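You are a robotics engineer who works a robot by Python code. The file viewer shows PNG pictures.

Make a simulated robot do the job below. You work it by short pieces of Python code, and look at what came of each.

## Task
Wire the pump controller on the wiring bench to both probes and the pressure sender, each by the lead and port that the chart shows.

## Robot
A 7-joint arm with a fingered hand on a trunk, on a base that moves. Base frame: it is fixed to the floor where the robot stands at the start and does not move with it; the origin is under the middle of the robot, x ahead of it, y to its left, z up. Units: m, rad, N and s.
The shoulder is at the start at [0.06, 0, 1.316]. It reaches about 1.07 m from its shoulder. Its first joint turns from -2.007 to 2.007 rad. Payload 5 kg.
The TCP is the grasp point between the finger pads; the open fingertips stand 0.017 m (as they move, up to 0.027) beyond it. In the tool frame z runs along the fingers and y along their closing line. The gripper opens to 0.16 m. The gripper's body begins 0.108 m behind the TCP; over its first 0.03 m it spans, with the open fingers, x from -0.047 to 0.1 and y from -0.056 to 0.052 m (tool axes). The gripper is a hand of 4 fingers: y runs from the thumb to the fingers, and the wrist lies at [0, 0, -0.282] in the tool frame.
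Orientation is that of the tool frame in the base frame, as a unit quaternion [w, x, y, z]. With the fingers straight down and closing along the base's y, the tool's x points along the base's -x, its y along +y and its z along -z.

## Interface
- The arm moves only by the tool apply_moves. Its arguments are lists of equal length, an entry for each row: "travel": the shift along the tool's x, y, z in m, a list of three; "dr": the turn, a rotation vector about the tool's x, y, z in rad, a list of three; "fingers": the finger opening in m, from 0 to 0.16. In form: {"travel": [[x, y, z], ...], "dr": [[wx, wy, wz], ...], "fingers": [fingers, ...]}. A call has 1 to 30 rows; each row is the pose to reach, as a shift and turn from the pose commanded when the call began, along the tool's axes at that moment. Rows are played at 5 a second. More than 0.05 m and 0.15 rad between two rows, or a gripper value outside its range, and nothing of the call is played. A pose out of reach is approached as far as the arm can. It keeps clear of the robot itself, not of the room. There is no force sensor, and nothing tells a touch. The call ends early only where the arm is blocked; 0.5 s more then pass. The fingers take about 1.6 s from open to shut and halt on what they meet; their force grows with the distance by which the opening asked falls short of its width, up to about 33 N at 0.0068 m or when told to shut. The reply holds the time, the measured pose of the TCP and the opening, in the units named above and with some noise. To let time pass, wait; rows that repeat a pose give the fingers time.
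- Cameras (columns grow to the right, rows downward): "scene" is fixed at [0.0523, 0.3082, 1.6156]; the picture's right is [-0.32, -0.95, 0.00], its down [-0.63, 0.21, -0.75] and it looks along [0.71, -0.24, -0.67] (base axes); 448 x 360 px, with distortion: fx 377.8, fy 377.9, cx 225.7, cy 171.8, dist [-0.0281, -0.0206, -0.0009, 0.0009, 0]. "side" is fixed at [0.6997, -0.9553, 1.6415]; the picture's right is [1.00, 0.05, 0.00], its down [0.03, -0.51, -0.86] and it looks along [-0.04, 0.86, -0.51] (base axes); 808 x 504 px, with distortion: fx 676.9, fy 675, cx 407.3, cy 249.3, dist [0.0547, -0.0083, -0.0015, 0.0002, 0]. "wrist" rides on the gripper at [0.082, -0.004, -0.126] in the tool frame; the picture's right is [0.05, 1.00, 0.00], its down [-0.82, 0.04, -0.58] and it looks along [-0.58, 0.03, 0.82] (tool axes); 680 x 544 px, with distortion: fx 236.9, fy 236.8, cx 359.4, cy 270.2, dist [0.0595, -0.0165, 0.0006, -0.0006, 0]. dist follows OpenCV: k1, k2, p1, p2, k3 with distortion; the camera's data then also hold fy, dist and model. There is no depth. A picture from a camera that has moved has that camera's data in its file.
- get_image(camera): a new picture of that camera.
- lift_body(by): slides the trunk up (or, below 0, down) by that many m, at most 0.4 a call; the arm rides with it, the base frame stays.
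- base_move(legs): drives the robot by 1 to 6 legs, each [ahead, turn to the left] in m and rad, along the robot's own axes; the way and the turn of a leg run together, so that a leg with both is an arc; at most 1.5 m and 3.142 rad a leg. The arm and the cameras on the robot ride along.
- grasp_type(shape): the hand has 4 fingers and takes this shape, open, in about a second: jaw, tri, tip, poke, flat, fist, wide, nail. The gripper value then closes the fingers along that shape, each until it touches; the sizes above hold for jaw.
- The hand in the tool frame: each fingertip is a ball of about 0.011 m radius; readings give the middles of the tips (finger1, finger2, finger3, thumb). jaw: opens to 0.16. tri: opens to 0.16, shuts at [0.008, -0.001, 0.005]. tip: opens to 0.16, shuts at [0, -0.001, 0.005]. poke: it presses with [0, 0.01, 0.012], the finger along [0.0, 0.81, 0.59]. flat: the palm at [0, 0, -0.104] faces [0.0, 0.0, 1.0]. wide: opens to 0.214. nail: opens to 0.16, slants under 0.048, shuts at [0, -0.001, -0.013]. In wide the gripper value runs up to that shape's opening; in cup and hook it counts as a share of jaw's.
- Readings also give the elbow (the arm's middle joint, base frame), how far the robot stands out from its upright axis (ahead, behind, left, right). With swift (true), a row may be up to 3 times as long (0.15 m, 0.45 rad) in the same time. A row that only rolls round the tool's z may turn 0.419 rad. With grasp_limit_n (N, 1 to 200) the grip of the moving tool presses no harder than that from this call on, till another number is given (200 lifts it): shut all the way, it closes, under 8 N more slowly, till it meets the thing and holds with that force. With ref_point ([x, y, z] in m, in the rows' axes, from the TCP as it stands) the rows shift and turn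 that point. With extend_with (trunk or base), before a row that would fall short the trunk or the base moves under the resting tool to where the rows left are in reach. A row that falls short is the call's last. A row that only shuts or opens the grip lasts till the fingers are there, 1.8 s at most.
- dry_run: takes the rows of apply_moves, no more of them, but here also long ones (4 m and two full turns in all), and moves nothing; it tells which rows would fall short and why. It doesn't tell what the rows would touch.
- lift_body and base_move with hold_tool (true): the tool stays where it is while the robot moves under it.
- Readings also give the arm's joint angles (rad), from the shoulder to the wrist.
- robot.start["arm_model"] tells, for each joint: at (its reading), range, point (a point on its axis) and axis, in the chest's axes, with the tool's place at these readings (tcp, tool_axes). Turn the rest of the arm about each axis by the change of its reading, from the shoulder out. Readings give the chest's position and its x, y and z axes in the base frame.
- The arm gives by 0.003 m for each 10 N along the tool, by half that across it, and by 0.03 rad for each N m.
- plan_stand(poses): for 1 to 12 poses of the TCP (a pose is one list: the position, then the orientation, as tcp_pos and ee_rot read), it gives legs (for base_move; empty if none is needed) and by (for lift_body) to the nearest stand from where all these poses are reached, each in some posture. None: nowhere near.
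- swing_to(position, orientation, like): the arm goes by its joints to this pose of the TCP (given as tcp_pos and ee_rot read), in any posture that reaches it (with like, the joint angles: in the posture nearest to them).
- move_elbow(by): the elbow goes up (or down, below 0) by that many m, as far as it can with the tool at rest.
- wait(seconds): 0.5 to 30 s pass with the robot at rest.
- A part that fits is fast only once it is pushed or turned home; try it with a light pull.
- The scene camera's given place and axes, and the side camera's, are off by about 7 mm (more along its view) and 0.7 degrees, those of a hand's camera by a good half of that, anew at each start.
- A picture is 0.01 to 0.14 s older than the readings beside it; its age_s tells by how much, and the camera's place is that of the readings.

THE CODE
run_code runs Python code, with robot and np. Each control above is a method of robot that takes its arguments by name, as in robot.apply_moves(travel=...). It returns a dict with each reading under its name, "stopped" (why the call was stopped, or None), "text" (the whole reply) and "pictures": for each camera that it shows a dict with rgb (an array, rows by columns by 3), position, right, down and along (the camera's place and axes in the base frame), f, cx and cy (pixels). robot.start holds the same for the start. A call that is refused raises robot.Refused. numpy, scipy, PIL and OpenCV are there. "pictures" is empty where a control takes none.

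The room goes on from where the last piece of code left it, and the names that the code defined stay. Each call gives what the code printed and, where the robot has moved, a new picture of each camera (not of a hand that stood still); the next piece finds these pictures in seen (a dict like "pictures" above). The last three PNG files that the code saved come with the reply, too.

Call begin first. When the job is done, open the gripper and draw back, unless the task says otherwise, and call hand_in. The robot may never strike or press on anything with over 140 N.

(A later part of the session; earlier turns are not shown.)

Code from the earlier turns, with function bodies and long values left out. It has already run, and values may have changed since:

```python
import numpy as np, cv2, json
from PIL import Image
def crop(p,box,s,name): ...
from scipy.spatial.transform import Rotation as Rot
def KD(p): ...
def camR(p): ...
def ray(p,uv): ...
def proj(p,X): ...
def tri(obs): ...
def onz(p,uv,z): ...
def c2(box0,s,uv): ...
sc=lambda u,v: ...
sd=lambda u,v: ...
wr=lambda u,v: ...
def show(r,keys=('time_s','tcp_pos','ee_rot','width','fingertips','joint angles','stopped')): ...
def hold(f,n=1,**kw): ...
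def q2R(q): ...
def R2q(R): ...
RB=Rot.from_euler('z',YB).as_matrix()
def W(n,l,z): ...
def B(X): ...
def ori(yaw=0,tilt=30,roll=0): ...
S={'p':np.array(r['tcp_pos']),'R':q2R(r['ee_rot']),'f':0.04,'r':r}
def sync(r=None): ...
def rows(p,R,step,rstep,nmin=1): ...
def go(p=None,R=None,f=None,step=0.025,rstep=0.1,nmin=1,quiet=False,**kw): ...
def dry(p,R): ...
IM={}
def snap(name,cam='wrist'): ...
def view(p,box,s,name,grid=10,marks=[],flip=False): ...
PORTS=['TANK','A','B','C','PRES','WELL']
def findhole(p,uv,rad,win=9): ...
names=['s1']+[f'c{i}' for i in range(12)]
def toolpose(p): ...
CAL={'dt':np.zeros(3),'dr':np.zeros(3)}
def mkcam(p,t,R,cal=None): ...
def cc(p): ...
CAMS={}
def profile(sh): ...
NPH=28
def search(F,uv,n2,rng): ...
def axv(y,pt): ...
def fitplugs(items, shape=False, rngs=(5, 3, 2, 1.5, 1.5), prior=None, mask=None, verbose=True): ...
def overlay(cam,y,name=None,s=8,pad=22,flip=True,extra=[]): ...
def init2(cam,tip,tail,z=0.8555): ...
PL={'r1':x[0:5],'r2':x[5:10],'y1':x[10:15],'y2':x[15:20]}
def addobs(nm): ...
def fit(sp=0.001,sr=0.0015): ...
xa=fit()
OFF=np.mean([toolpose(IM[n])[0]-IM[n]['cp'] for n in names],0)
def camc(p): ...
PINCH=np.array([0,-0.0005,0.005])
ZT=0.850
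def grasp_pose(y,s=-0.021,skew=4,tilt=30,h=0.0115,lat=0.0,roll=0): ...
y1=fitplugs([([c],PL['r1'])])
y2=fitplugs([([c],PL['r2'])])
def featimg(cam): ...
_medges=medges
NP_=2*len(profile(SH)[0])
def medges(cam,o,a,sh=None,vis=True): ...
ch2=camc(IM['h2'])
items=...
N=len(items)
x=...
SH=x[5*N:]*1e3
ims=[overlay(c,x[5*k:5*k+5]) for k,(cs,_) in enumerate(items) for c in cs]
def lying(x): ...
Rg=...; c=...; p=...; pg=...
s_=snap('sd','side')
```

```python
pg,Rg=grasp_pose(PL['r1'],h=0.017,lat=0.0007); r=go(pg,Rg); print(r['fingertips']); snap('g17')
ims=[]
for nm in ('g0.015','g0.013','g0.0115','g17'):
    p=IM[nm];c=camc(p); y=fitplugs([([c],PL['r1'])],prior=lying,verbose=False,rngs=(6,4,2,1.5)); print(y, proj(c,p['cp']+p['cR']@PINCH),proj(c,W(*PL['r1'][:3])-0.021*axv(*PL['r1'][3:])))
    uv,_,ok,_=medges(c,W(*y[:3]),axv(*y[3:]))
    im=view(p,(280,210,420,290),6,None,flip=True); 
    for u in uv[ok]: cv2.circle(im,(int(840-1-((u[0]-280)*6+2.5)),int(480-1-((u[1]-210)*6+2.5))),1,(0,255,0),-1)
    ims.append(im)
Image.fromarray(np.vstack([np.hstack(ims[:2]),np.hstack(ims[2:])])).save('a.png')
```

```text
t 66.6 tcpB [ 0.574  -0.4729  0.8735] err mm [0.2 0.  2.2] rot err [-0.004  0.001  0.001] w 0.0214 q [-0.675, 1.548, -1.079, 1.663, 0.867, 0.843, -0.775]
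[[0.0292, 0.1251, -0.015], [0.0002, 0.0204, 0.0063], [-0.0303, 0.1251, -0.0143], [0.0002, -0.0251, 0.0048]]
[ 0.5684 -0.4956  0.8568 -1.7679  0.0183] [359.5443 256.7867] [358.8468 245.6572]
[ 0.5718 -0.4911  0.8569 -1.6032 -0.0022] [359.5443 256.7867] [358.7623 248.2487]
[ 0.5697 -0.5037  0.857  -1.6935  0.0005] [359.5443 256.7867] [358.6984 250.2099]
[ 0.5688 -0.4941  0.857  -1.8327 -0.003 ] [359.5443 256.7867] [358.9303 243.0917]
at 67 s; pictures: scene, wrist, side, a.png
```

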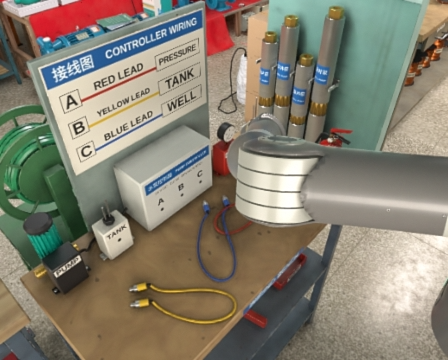

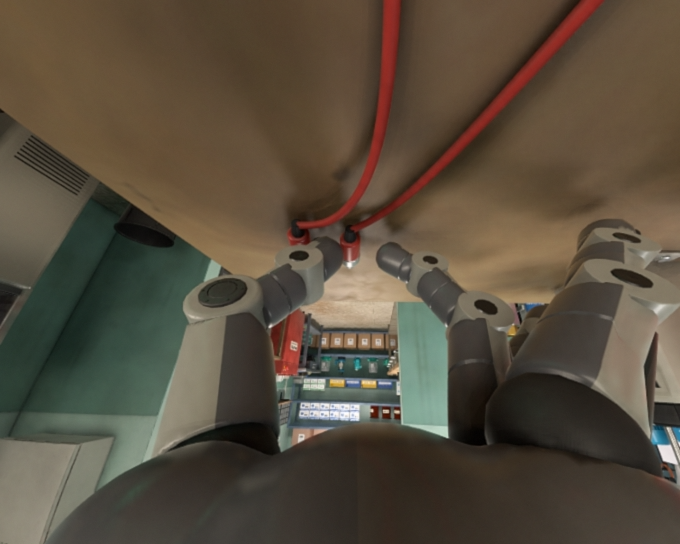

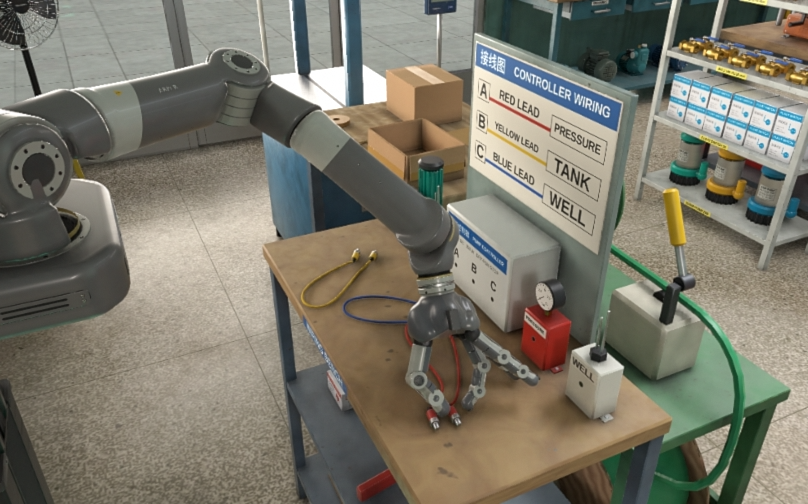

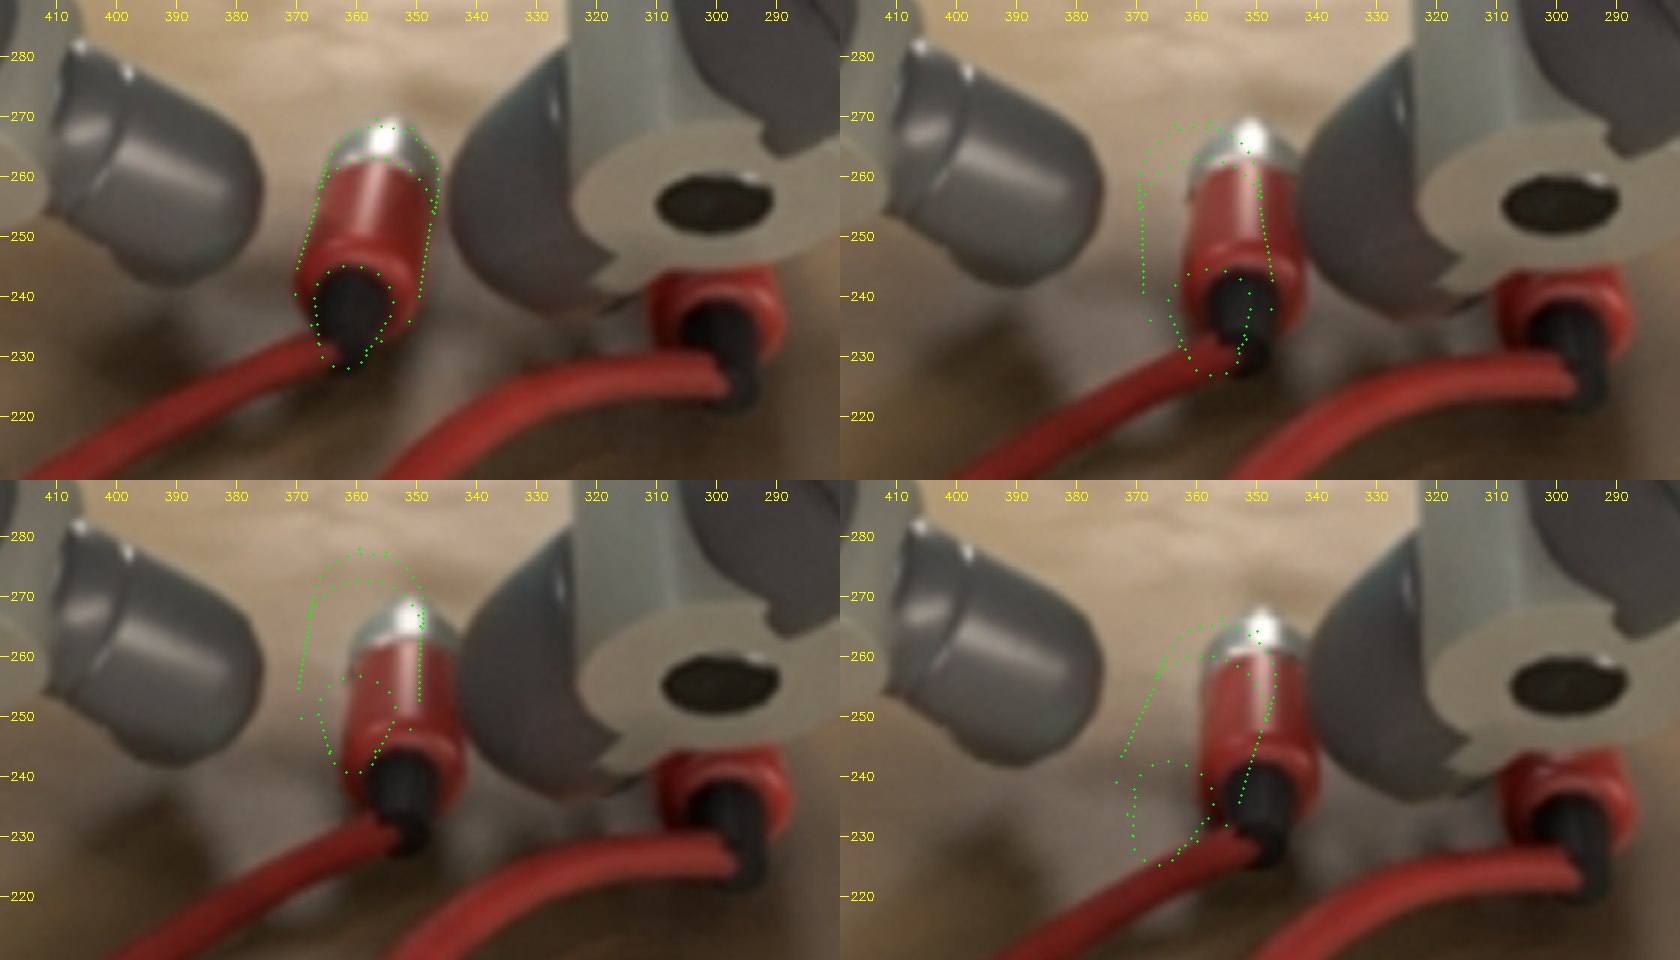

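```python
pg,Rg=grasp_pose(PL['r1'],h=0.045,lat=0.0007); r=go(pg,Rg,step=0.01); print(r['fingertips']); snap('h3')
X=W(0.56,-0.57,0.895);go(X-Rg@PINCH,Rg,f=0.016)
for h in (0.022,0.017,0.015,0.014,0.013,0.012,0.011):
    X=W(0.56,-0.57,ZT+h); r=go(X-Rg@PINCH,Rg,quiet=True,step=0.01); p=snap('t')
    print(h,'dz',round((r['tcp_pos'][2]-S['p'][2])*1e3,1),round((toolpose(p)[0][2]-S['p'][2])*1e3,1),r['joint angles'],r['fingertips'][0],r['fingertips'][1],r['fingertips'][3])
view(p,(270,190,450,310),7,'a.png',flip=True)
s_=snap('sd','side');view(s_,(420,380,590,490),7,'b.png',grid=0)
X=W(0.56,-0.57,0.895);go(X-Rg@PINCH,Rg)
```

```text
t 67.7 tcpB [ 0.5729 -0.4739  0.8987] err mm [-1.  -1.  -0.6] rot err [-0.004  0.001  0.001] w 0.0225 q [-0.691, 1.531, -1.108, 1.688, 0.866, 0.871, -0.806]
[[0.0292, 0.1251, -0.015], [0.0002, 0.0204, 0.0063], [-0.0303, 0.1251, -0.0143], [0.0002, -0.0235, 0.0042]]
t 69.2 tcpB [ 0.5612 -0.5683  0.9009] err mm [ 0.4 -0.8  1.6] rot err [-0.002  0.002  0.004] w 0.0174 q [-0.49, 1.489, -1.082, 1.67, 0.901, 0.766, -0.949]
0.022 dz -0.3 1.7 [-0.48, 1.524, -1.056, 1.644, 0.922, 0.742, -0.925] [0.0291, 0.1241, -0.0137] [-0.0011, 0.0172, 0.0067] [-0.0004, -0.0209, 0.0042]
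0.017 dz 1.0 -0.4 [-0.476, 1.532, -1.051, 1.637, 0.925, 0.737, -0.92] [0.0291, 0.1241, -0.0137] [-0.0011, 0.0172, 0.0067] [-0.0004, -0.0209, 0.0042]
0.015 dz 1.3 0.3 [-0.475, 1.534, -1.049, 1.635, 0.927, 0.733, -0.918] [0.0291, 0.1241, -0.0137] [-0.0011, 0.0172, 0.0067] [0.0004, -0.02, 0.0041]
0.014 dz 2.2 1.4 [-0.475, 1.534, -1.049, 1.634, 0.925, 0.733, -0.918] [0.0291, 0.1241, -0.0137] [-0.0011, 0.0172, 0.0067] [0.0004, -0.02, 0.0041]
0.013 dz 3.6 2.5 [-0.476, 1.536, -1.049, 1.634, 0.923, 0.737, -0.916] [0.0291, 0.1241, -0.0137] [-0.0011, 0.0172, 0.0067] [0.0004, -0.02, 0.0041]
0.012 dz 4.2 2.9 [-0.476, 1.538, -1.049, 1.632, 0.922, 0.735, -0.915] [0.0291, 0.1241, -0.0137] [-0.0011, 0.0172, 0.0067] [0.0004, -0.02, 0.0041]
0.011 dz 5.2 3.9 [-0.475, 1.538, -1.049, 1.632, 0.922, 0.737, -0.915] [0.0291, 0.1241, -0.0137] [-0.0011, 0.0172, 0.0067] [0.0004, -0.02, 0.0041]
t 73.9 tcpB [ 0.5605 -0.5676  0.9011] err mm [-0.3 -0.   1.8] rot err [-0.003 -0.001  0.002] w 0.0143 q [-0.492, 1.463, -1.077, 1.686, 0.883, 0.756, -0.946]
at 74 s; pictures: scene, wrist, side, a.png, b.png
```

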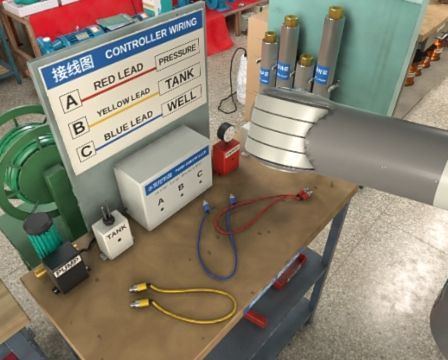

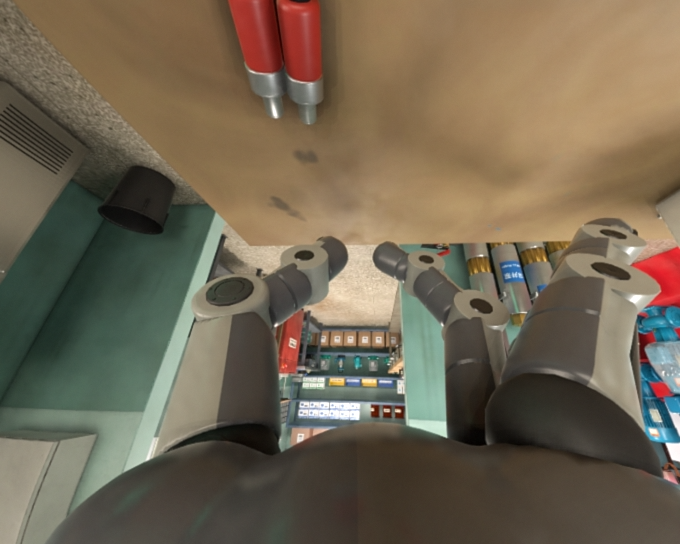

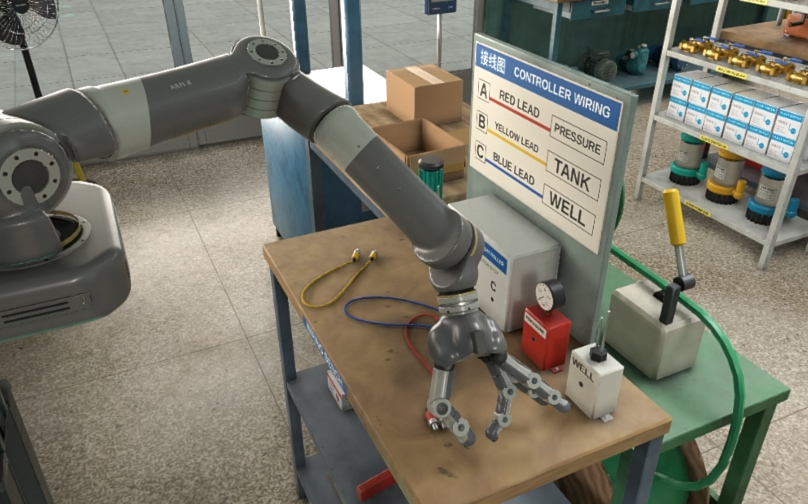

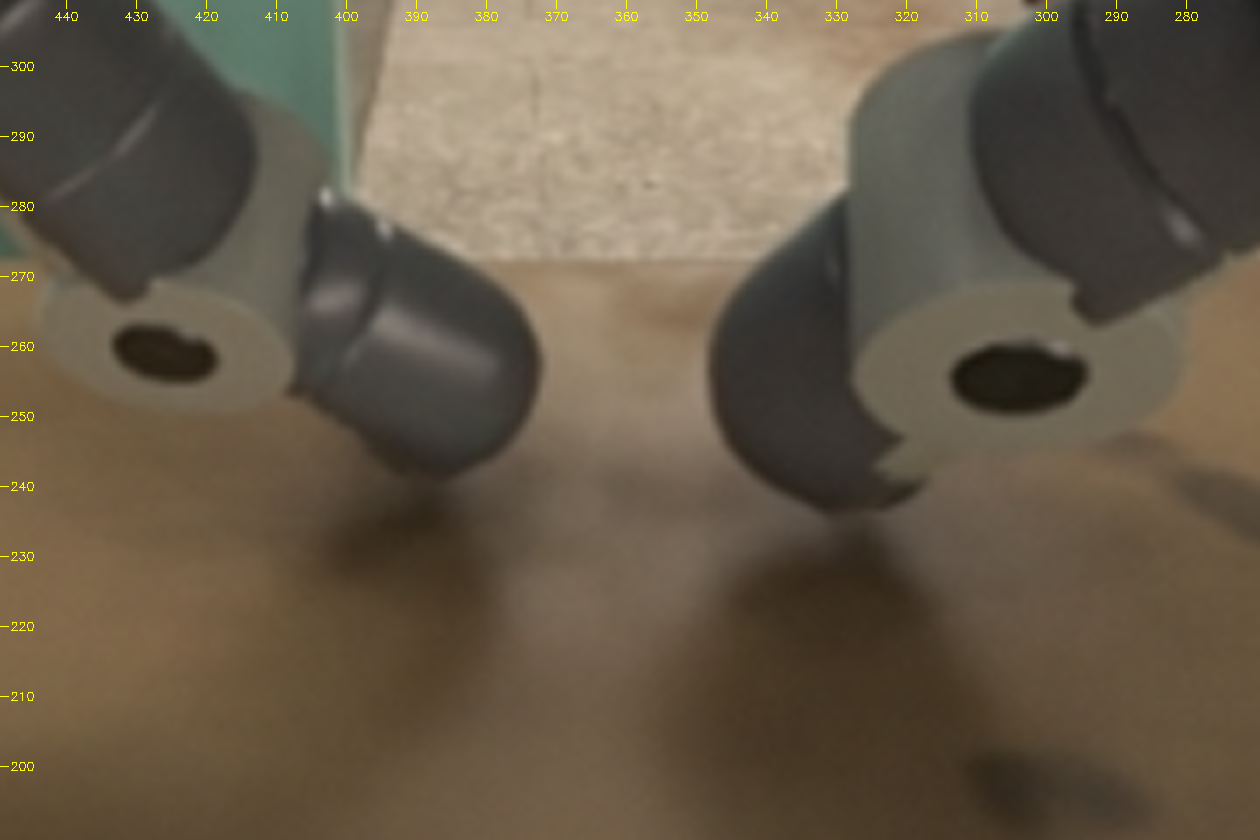

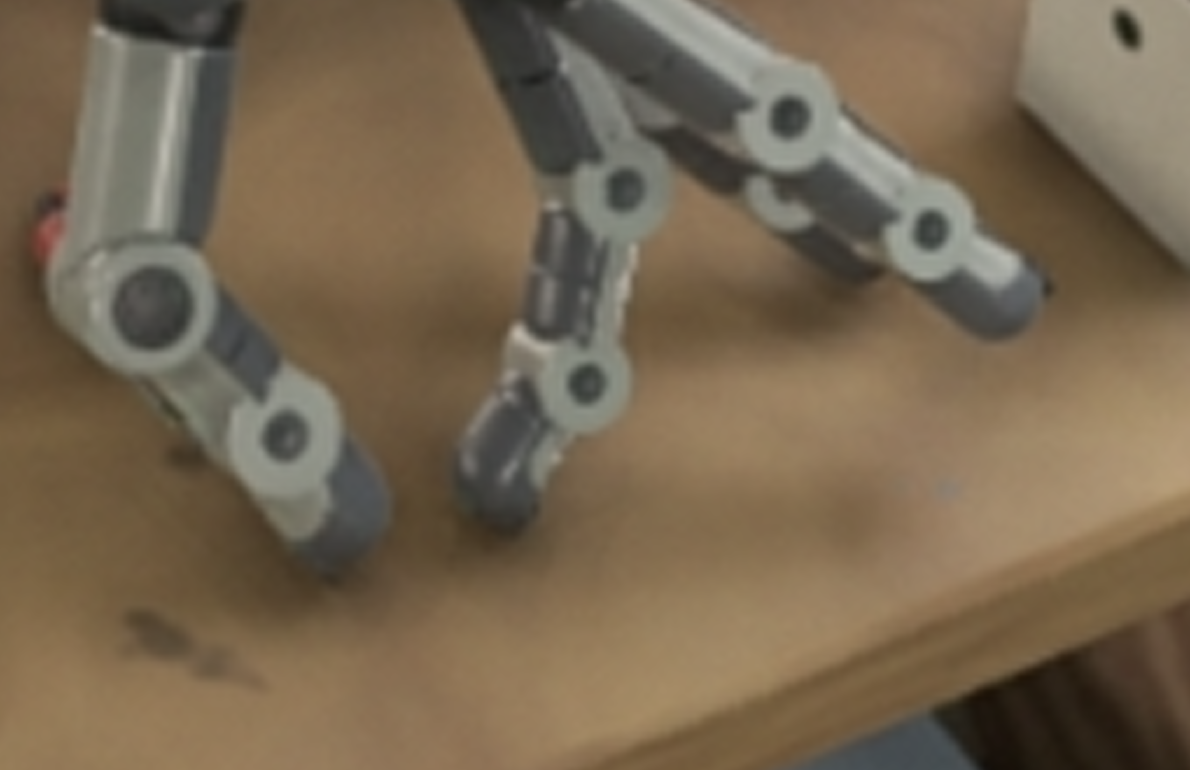

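```python
go(W(0.58,-0.50,0.98),ori(-70,25))
go(W(0.60,-0.38,1.0),ori(0,10))
r=robot.wait(seconds=3)
p=snap('o1');view(p,(140,0,600,300),3,'a.png',flip=True,grid=20)
```

```text
t 75.3 tcpB [ 0.5809 -0.5001  0.9793] err mm [ 0.9 -0.1 -0.7] rot err [-0.004 -0.005  0.005] w 0.0139 q [-0.529, 1.056, -0.948, 1.923, 0.941, 0.501, -1.478]
t 78.3 tcpB [ 0.5996 -0.3805  0.9997] err mm [-0.4 -0.5 -0.3] rot err [-0.002  0.001  0.001] w 0.0139 q [-0.182, 0.728, -0.466, 1.897, 0.583, 0.588, -2.524]
at 81 s; pictures: scene, wrist, side, a.png
```

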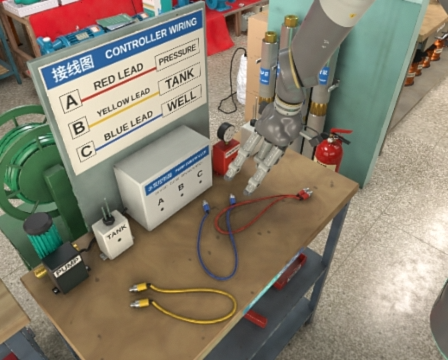

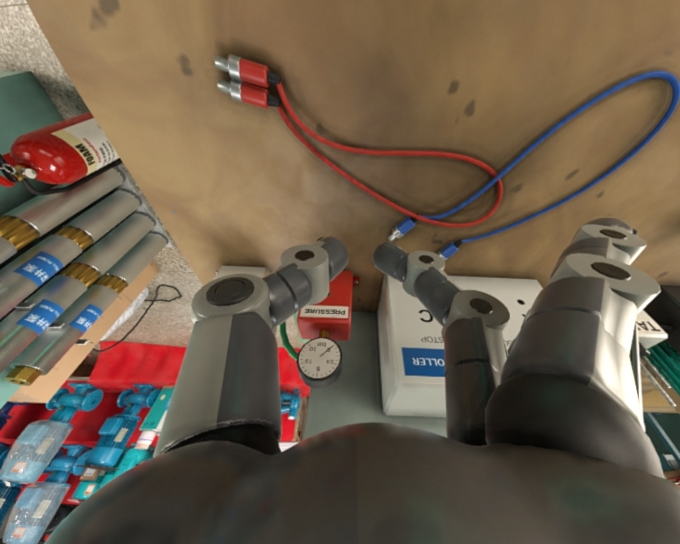

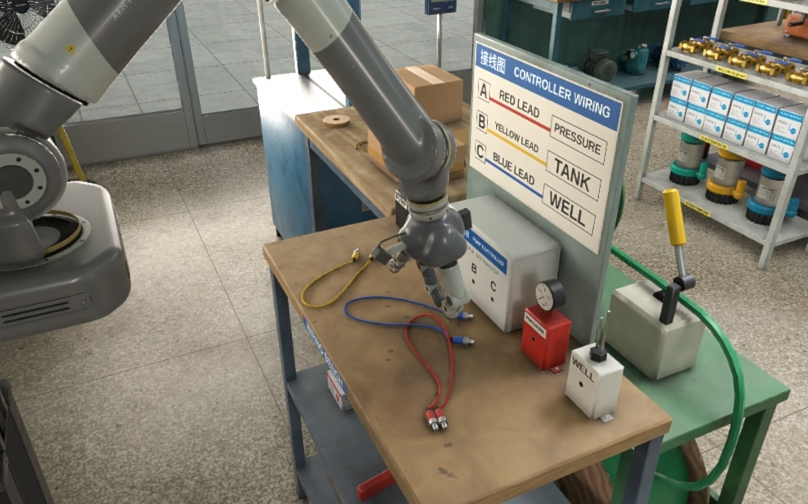

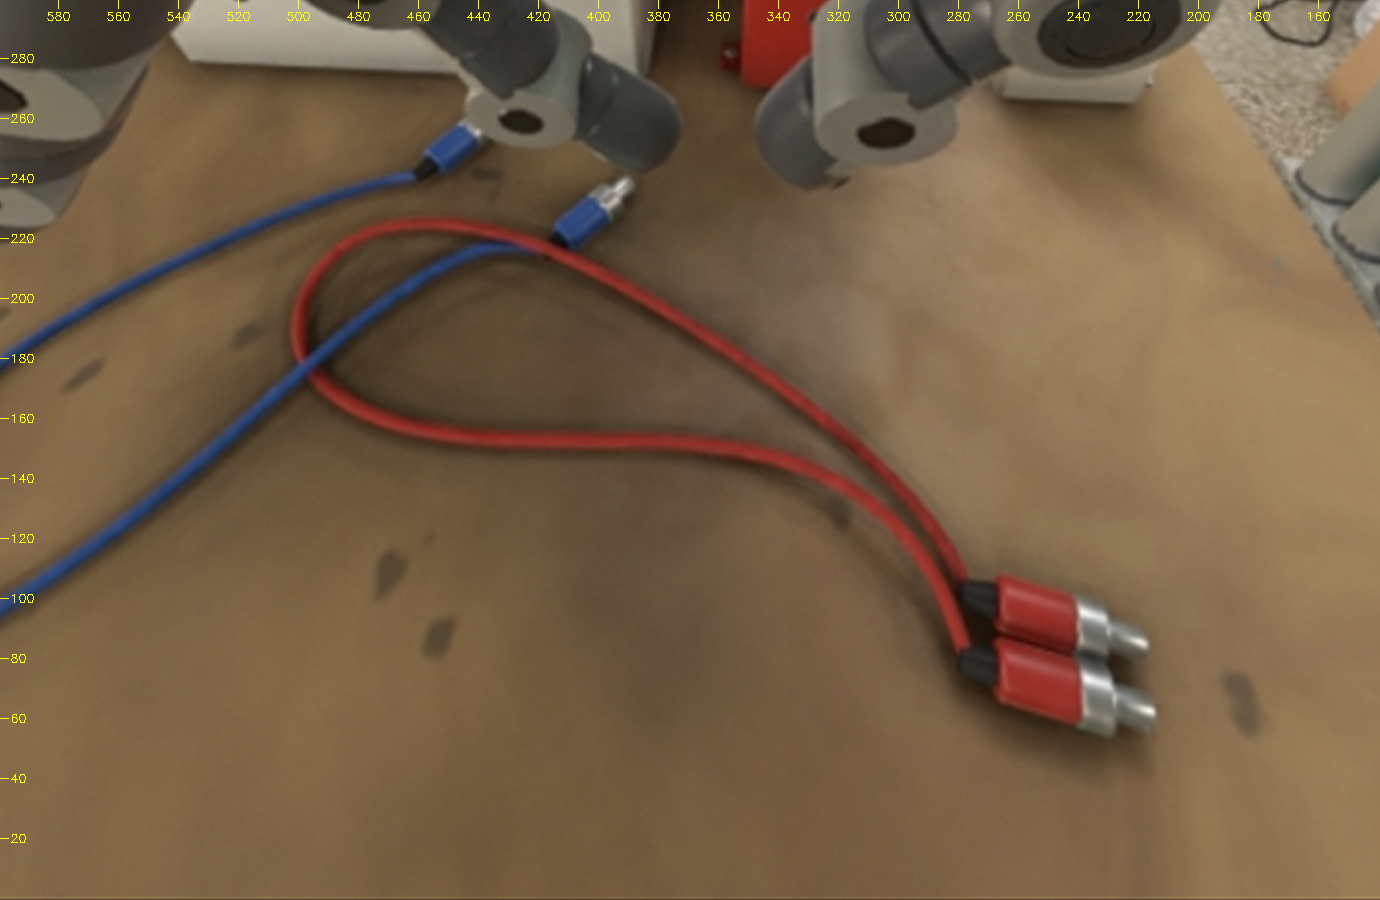

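```python
def topview(p,n0,n1,l0,l1,z=0.853,res=0.0005,cam=None):
    c=cam or camc(p); ns=np.arange(n1,n0,-res); ls=np.arange(l1,l0,-res); LL,NN=np.meshgrid(ls,ns)
    X=np.stack([NN,LL,np.full_like(NN,z)],-1).reshape(-1,3)@RB.T
    q=(X-c['position'])@camR(c); bad=q[:,2]<0.01; xn=q[:,0]/q[:,2]; yn=q[:,1]/q[:,2]; r2=xn*xn+yn*yn; k1,k2,p1,p2,_=c['dist']; bad|=r2>3
    g=1+k1*r2+k2*r2*r2; u=(xn*g+2*p1*xn*yn+p2*(r2+2*xn*xn))*c['f']+c['cx']; v=(yn*g+p1*(r2+2*yn*yn)+2*p2*xn*yn)*c['fy']+c['cy']; u[bad]=-9
    im=cv2.remap(np.ascontiguousarray(c['rgb']),u.reshape(NN.shape).astype(np.float32),v.reshape(NN.shape).astype(np.float32),cv2.INTER_CUBIC)
    for n in np.arange(np.ceil(n0/0.05)*0.05,n1,0.05):
        y=int((n1-n)/res); cv2.line(im,(0,y),(im.shape[1],y),(200,200,120),1); cv2.putText(im,f'{n:.2f}',(2,y-3),0,0.5,(255,255,0),1)
    for l in np.arange(np.ceil(l0/0.05)*0.05,l1,0.05):
        x_=int((l1-l)/res); cv2.line(im,(x_,0),(x_,im.shape[0]),(200,200,120),1); cv2.putText(im,f'{l:.2f}',(x_+2,14),0,0.5,(255,255,0),1)
    return im
Image.fromarray(topview(IM['o1'],0.44,0.78,-0.62,-0.05,res=0.0004)).save('a.png')
c=camc(IM['o1'])
def ly(c,tip,tail,**k): return fitplugs([([c],init2(c,tip,tail,0.857))],prior=lying,**k)
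PL['r1']=ly(c,(216,85),(279,102));PL['r2']=ly(c,(214,62),(280,79));PL['b2']=ly(c,(389,240),(418,214));print(PL)
```

```text
len 0.050594019438197774
median res px 0.254 n 121
len 0.05035299403340422
median res px 0.173 n 120
len 0.0510146323484182
median res px 0.182 n 118
{'r1': array([ 0.5418, -0.4921,  0.857 , -1.7659, -0.002 ]), 'r2': array([ 0.5276, -0.4889,  0.8569, -1.7348,  0.0017]), 'y1': array([ 0.654 ,  0.0352,  0.8569,  0.9234, -0.1299]), 'y2': array([ 0.6191,  0.0567,  0.8587,  0.9418, -0.0115]), 'b1': array([ 0.7198, -0.26  ,  0.8575, -0.5764,  0.0289]), 'b2': array([ 0.6819, -0.3292,  0.857 , -0.6292, -0.0017])}
at 81 s; pictures: a.png
```

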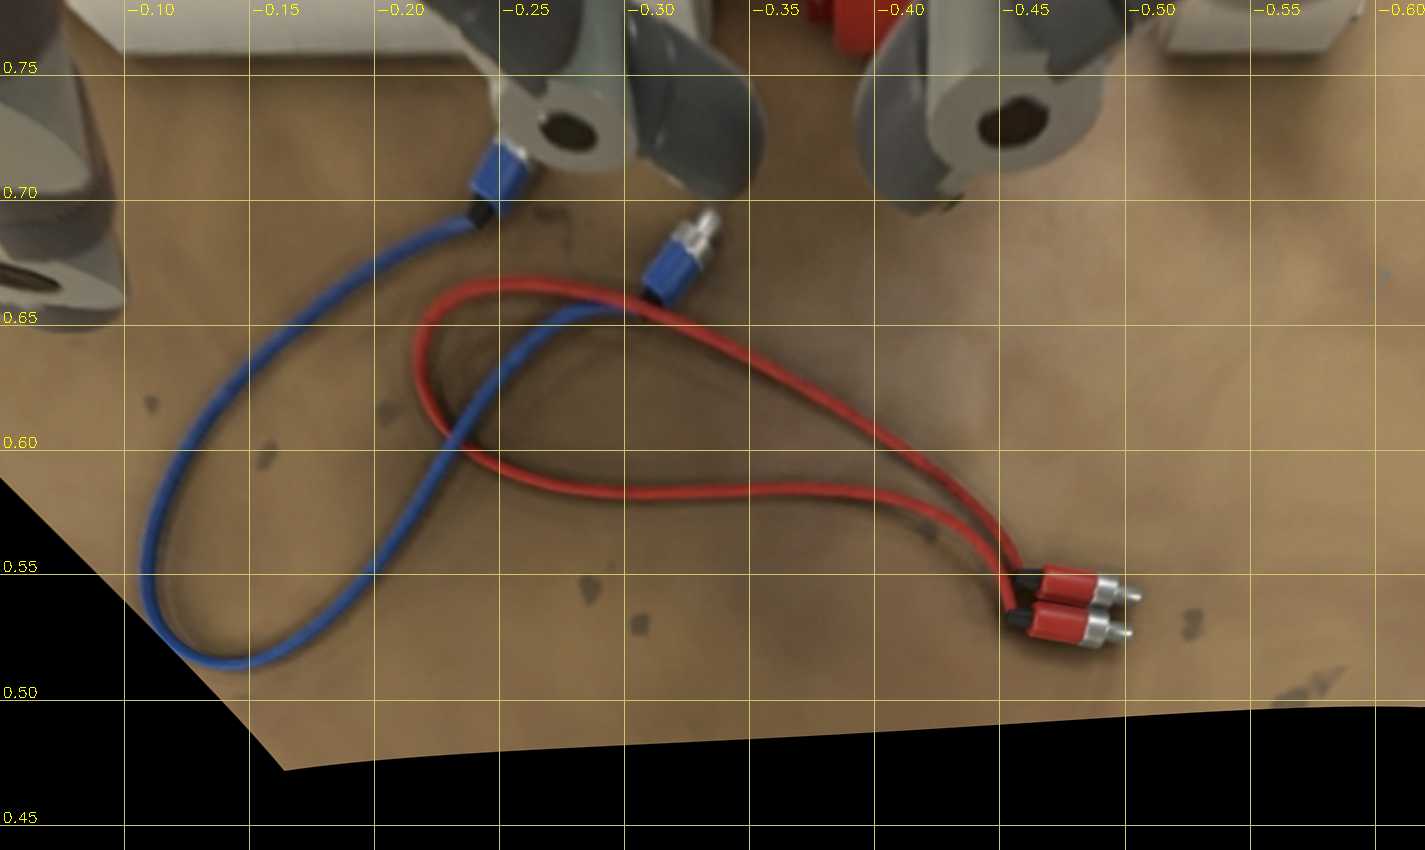

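```python
Rs=ori(0,10)
def at(n,l,h,R): return W(n,l,ZT+h)-R@PINCH
go(at(0.600,-0.378,0.06,Rs),Rs,f=0.003)
go(at(0.600,-0.378,0.0142,Rs),Rs,step=0.012)
p=snap('k1')
go(at(0.650,-0.392,0.0142,Rs),Rs,step=0.005)
p=snap('k2')
Image.fromarray(np.hstack([IM['k1']['rgb'][::-1,::-1],IM['k2']['rgb'][::-1,::-1]])).save('a.png')
```

```text
t 82.5 tcpB [ 0.5996 -0.377   0.9152] err mm [0.5 0.5 0.3] rot err [-0.001  0.003 -0.003] w 0.0 q [-0.072, 0.883, -0.321, 1.862, 0.744, 0.419, -2.595]
t 83.8 tcpB [ 0.5992 -0.3786  0.8694] err mm [ 0.1 -1.1  0.3] rot err [-0.001  0.003 -0.003] w 0.0 q [-0.005, 0.972, -0.237, 1.82, 0.791, 0.33, -2.611]
t 86.4 tcpB [ 0.6484 -0.3917  0.8698] err mm [-0.7 -0.2  0.7] rot err [ 0.001  0.003 -0.001] w 0.0 q [-0.058, 1.058, -0.339, 1.637, 0.717, 0.49, -2.56]
at 87 s; pictures: scene, wrist, side, a.png
```

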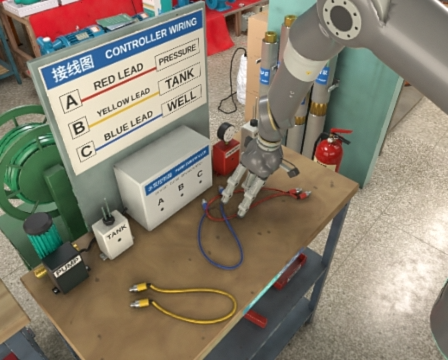

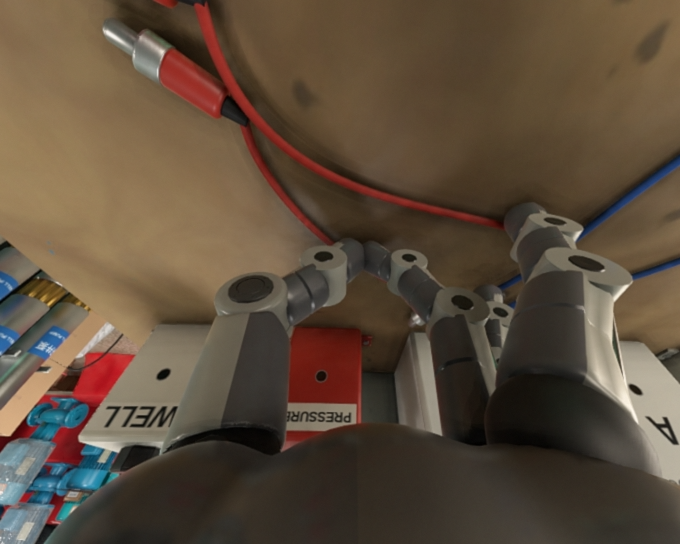

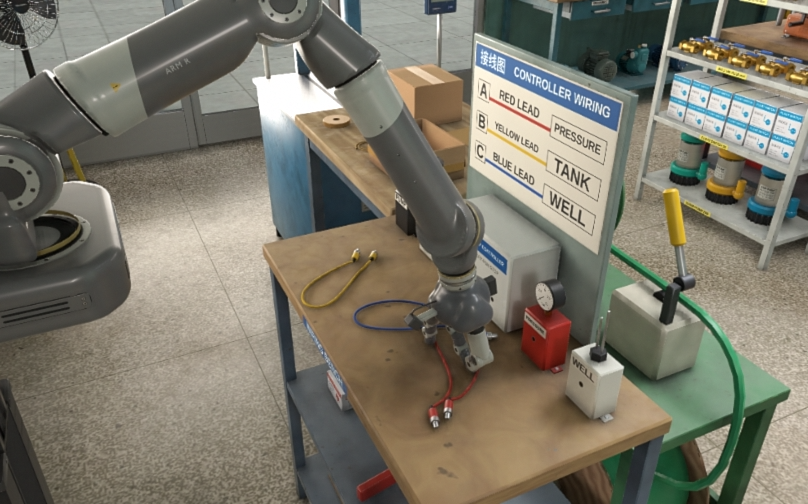

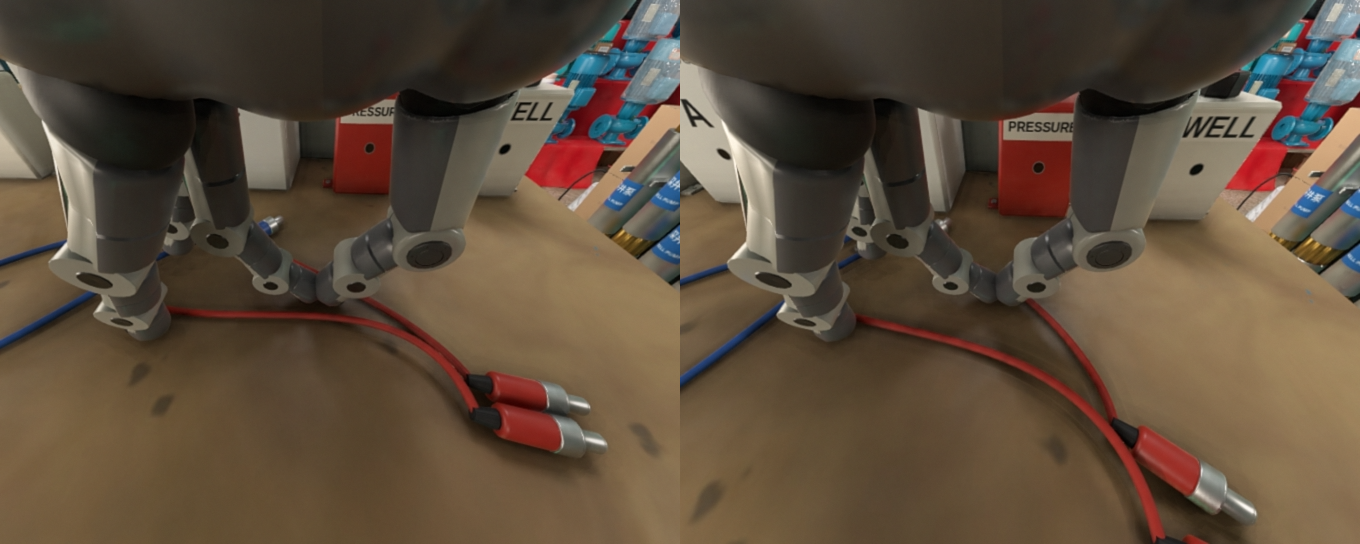

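```python
print(S['r']['fingertips'])
r=go(at(0.645,-0.392,0.07,Rs),Rs,step=0.012); print(r['fingertips'])
r=go(W(0.62,-0.38,1.02),ori(0,10),f=0.05); print(r['fingertips'])
robot.wait(seconds=2)
p=snap('o2');Image.fromarray(topview(p,0.44,0.78,-0.62,-0.05,res=0.0004)).save('a.png')
```

```text
[[0.03, 0.0951, 0.0041], [-0.0001, 0.0074, 0.0062], [-0.0302, 0.0945, 0.0051], [-0.0002, -0.0087, 0.0021]]
t 89.2 tcpB [ 0.6435 -0.3911  0.9236] err mm [-0.7  0.4 -1.3] rot err [ 0.001  0.001 -0.001] w 0.0 q [-0.106, 0.942, -0.4, 1.707, 0.665, 0.56, -2.55]
[[0.03, 0.0951, 0.0041], [-0.0001, 0.0074, 0.0062], [-0.0302, 0.0945, 0.0051], [-0.0002, -0.0087, 0.0021]]
t 90.5 tcpB [ 0.619  -0.3788  1.0211] err mm [-1.   1.2  1.1] rot err [ 0.001  0.001 -0.001] w 0.0492 q [-0.213, 0.728, -0.511, 1.838, 0.534, 0.668, -2.494]
[[0.03, 0.1235, -0.0143], [-0.0003, 0.0349, 0.0063], [-0.0297, 0.1239, -0.0135], [0.0006, -0.0371, 0.0037]]
at 93 s; pictures: scene, wrist, side, a.png
```

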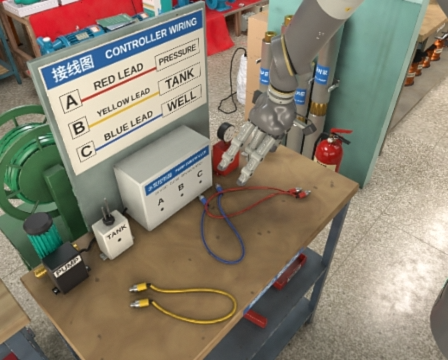

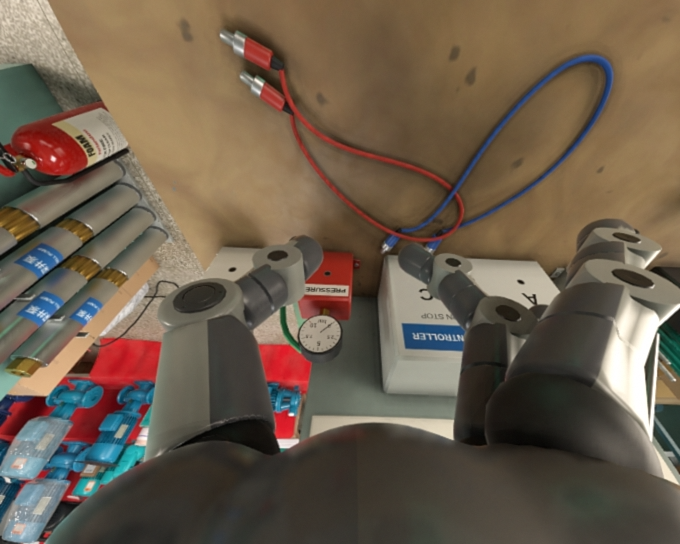

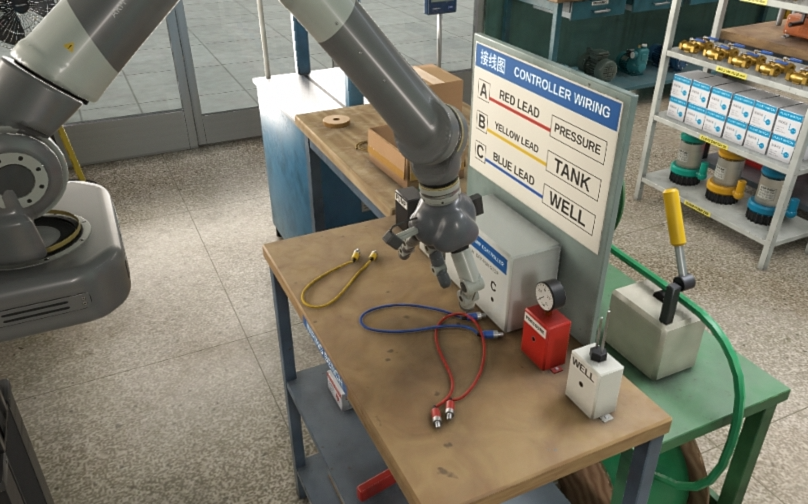

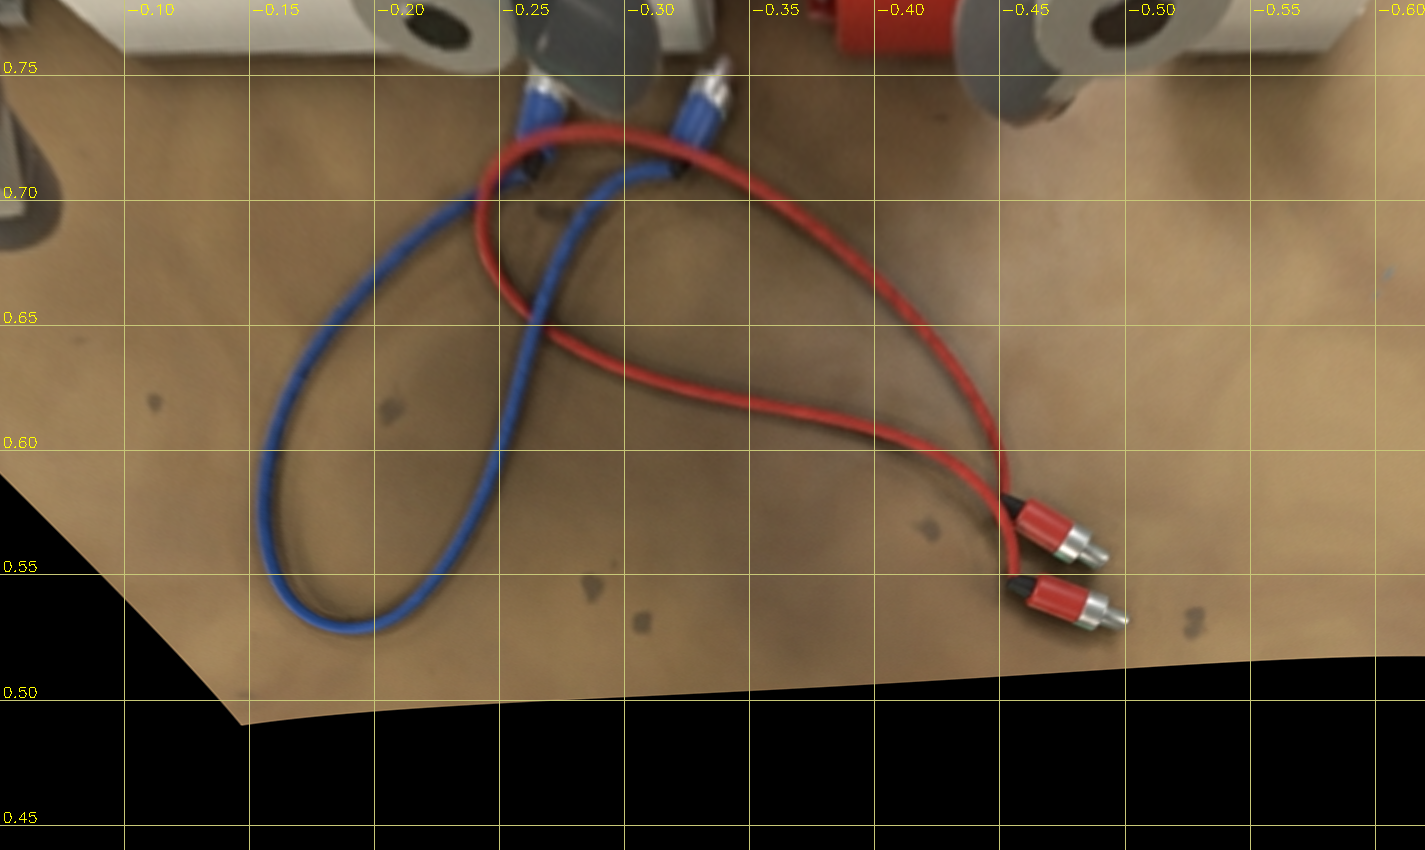

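```python
for f in (0.02,0.014,0.010,0.007,0.0035,0.0,0.012,0.02):
    r=go(f=f,quiet=True); print(f,r['time_s'],r['width'],r['fingertips'])
r=go(f=0.0,quiet=True,grasp_limit_n=10); print('lim10',r['time_s'],r['width'],r['fingertips'])
r=go(f=0.02,quiet=True,grasp_limit_n=200); print(r['time_s'],r['width'],r['fingertips'])
```

```text
0.02 94.0 0.0187 [[0.0304, 0.1245, -0.0155], [0.0001, 0.0198, 0.0073], [-0.0297, 0.1239, -0.0135], [0.0, -0.0223, 0.0037]]
0.014 95.0 0.0137 [[0.0291, 0.1225, -0.0111], [-0.0008, 0.0164, 0.0059], [-0.0297, 0.1239, -0.0135], [0.0, -0.0191, 0.0046]]
0.01 95.7 0.0095 [[0.0291, 0.1225, -0.0111], [-0.0002, 0.0116, 0.0054], [-0.0294, 0.1207, -0.0105], [-0.0001, -0.0158, 0.0027]]
0.007 96.3 0.0064 [[0.0301, 0.1199, -0.0117], [-0.0001, 0.0064, 0.0024], [-0.0294, 0.1207, -0.0105], [-0.0006, -0.0119, 0.0028]]
0.0035 97.0 0.0051 [[0.0299, 0.1245, -0.0149], [-0.0005, 0.0114, 0.0062], [-0.0297, 0.1221, -0.012], [0.0002, -0.015, 0.004]]
0.0 98.0 0.0 [[0.03, 0.1175, -0.0094], [0.0011, 0.007, 0.005], [-0.0294, 0.1141, -0.0062], [-0.0004, -0.0094, 0.0041]]
0.012 99.0 0.0123 [[0.0311, 0.124, -0.0143], [0.0, 0.0166, 0.0052], [-0.0304, 0.1252, -0.0149], [-0.0006, -0.0188, 0.0047]]
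0.02 99.5 0.0203 [[0.0306, 0.1248, -0.0152], [0.0001, 0.0204, 0.0059], [-0.0304, 0.1252, -0.0149], [0.0001, -0.0216, 0.005]]
lim10 100.8 0.0002 [[0.0296, 0.1213, -0.0119], [-0.0001, 0.0078, 0.006], [-0.0298, 0.1214, -0.0111], [-0.0003, -0.0106, 0.0039]]
102.0 0.0201 [[0.03, 0.1222, -0.013], [0.0, 0.0205, 0.0063], [-0.0298, 0.1251, -0.0145], [-0.0001, -0.0221, 0.0036]]
at 102 s; pictures: scene, wrist, side
```

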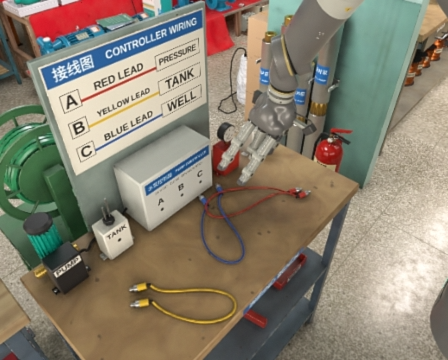

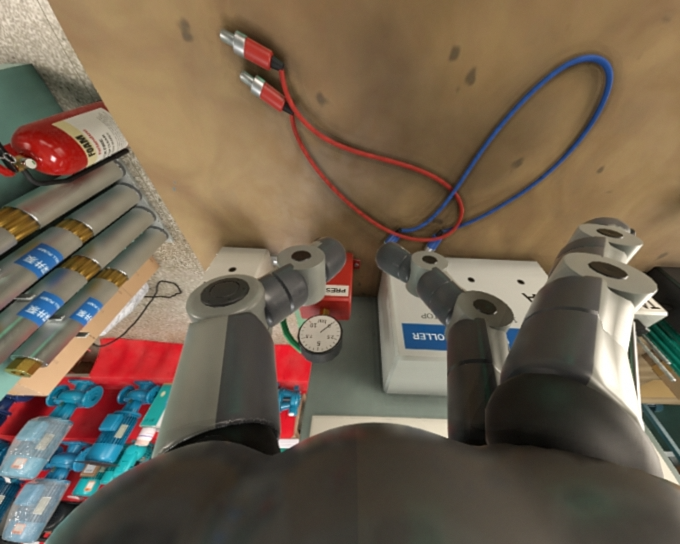

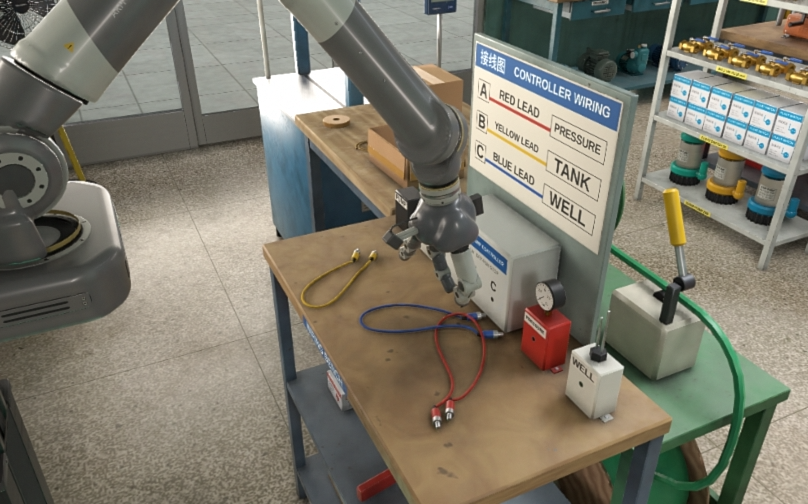

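```python
c=camc(IM['o2'])
PL['r1']=ly(c,(241,74),(294,111));PL['r2']=ly(c,(220,34),(283,67));print(PL['r1'],PL['r2'])
Rs=ori(-90,25)
def thumb_at(n,l,h,R,f): return W(n,l,ZT+h)-R@np.array([0,-(f/2+0.012),0.005])
f=0.024
go(thumb_at(0.548,-0.518,0.08,Rs,f),Rs,f=f)
go(thumb_at(0.548,-0.518,0.0158,Rs,f),Rs,step=0.012)
go(thumb_at(0.547,-0.503,0.0158,Rs,f),Rs,step=0.005); p=snap('k1')
go(thumb_at(0.582,-0.487,0.0158,Rs,f),Rs,step=0.004); p=snap('k2')
go(thumb_at(0.578,-0.487,0.06,Rs,f),Rs,step=0.012); p=snap('k3')
Image.fromarray(np.hstack([view(IM[k],(260,130,460,300),3,None,flip=True,grid=20) for k in('k1','k2','k3')])).save('a.png')
```

```text
len 0.048497489512155004
median res px 0.19 n 123
len 0.04947305676579861
median res px 0.163 n 121
[ 0.5602 -0.4806  0.8569 -2.12   -0.0034] [ 0.5346 -0.488   0.857  -1.9325 -0.0028]
t 105.6 tcpB [ 0.5713 -0.5159  0.9343] err mm [-0.7  0.  -0.2] rot err [-0.003 -0.003 -0.006] w 0.0246 q [-0.543, 1.297, -1.04, 1.775, 0.862, 0.74, -1.075]
t 107.1 tcpB [ 0.5719 -0.5164  0.8698] err mm [-0.1 -0.5 -0.5] rot err [-0.006 -0.001 -0.002] w 0.0246 q [-0.506, 1.419, -0.97, 1.707, 0.974, 0.674, -1.063]
t 108.1 tcpB [ 0.5714 -0.5015  0.8705] err mm [ 0.4 -0.6  0.2] rot err [-0.003 -0.004 -0.   ] w 0.0216 q [-0.538, 1.412, -0.969, 1.724, 0.97, 0.674, -1.042]
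t 110.5 tcpB [ 0.6066 -0.4849  0.8704] err mm [0.6 0.  0.1] rot err [-0.002 -0.003 -0.   ] w 0.0248 q [-0.548, 1.457, -1.004, 1.607, 0.883, 0.766, -0.941]
t 112.0 tcpB [ 0.6024 -0.4852  0.9145] err mm [ 0.4 -0.3 -0. ] rot err [-0.002 -0.003 -0.   ] w 0.0248 q [-0.576, 1.358, -1.044, 1.681, 0.82, 0.798, -0.974]
at 112 s; pictures: scene, wrist, side, a.png
```

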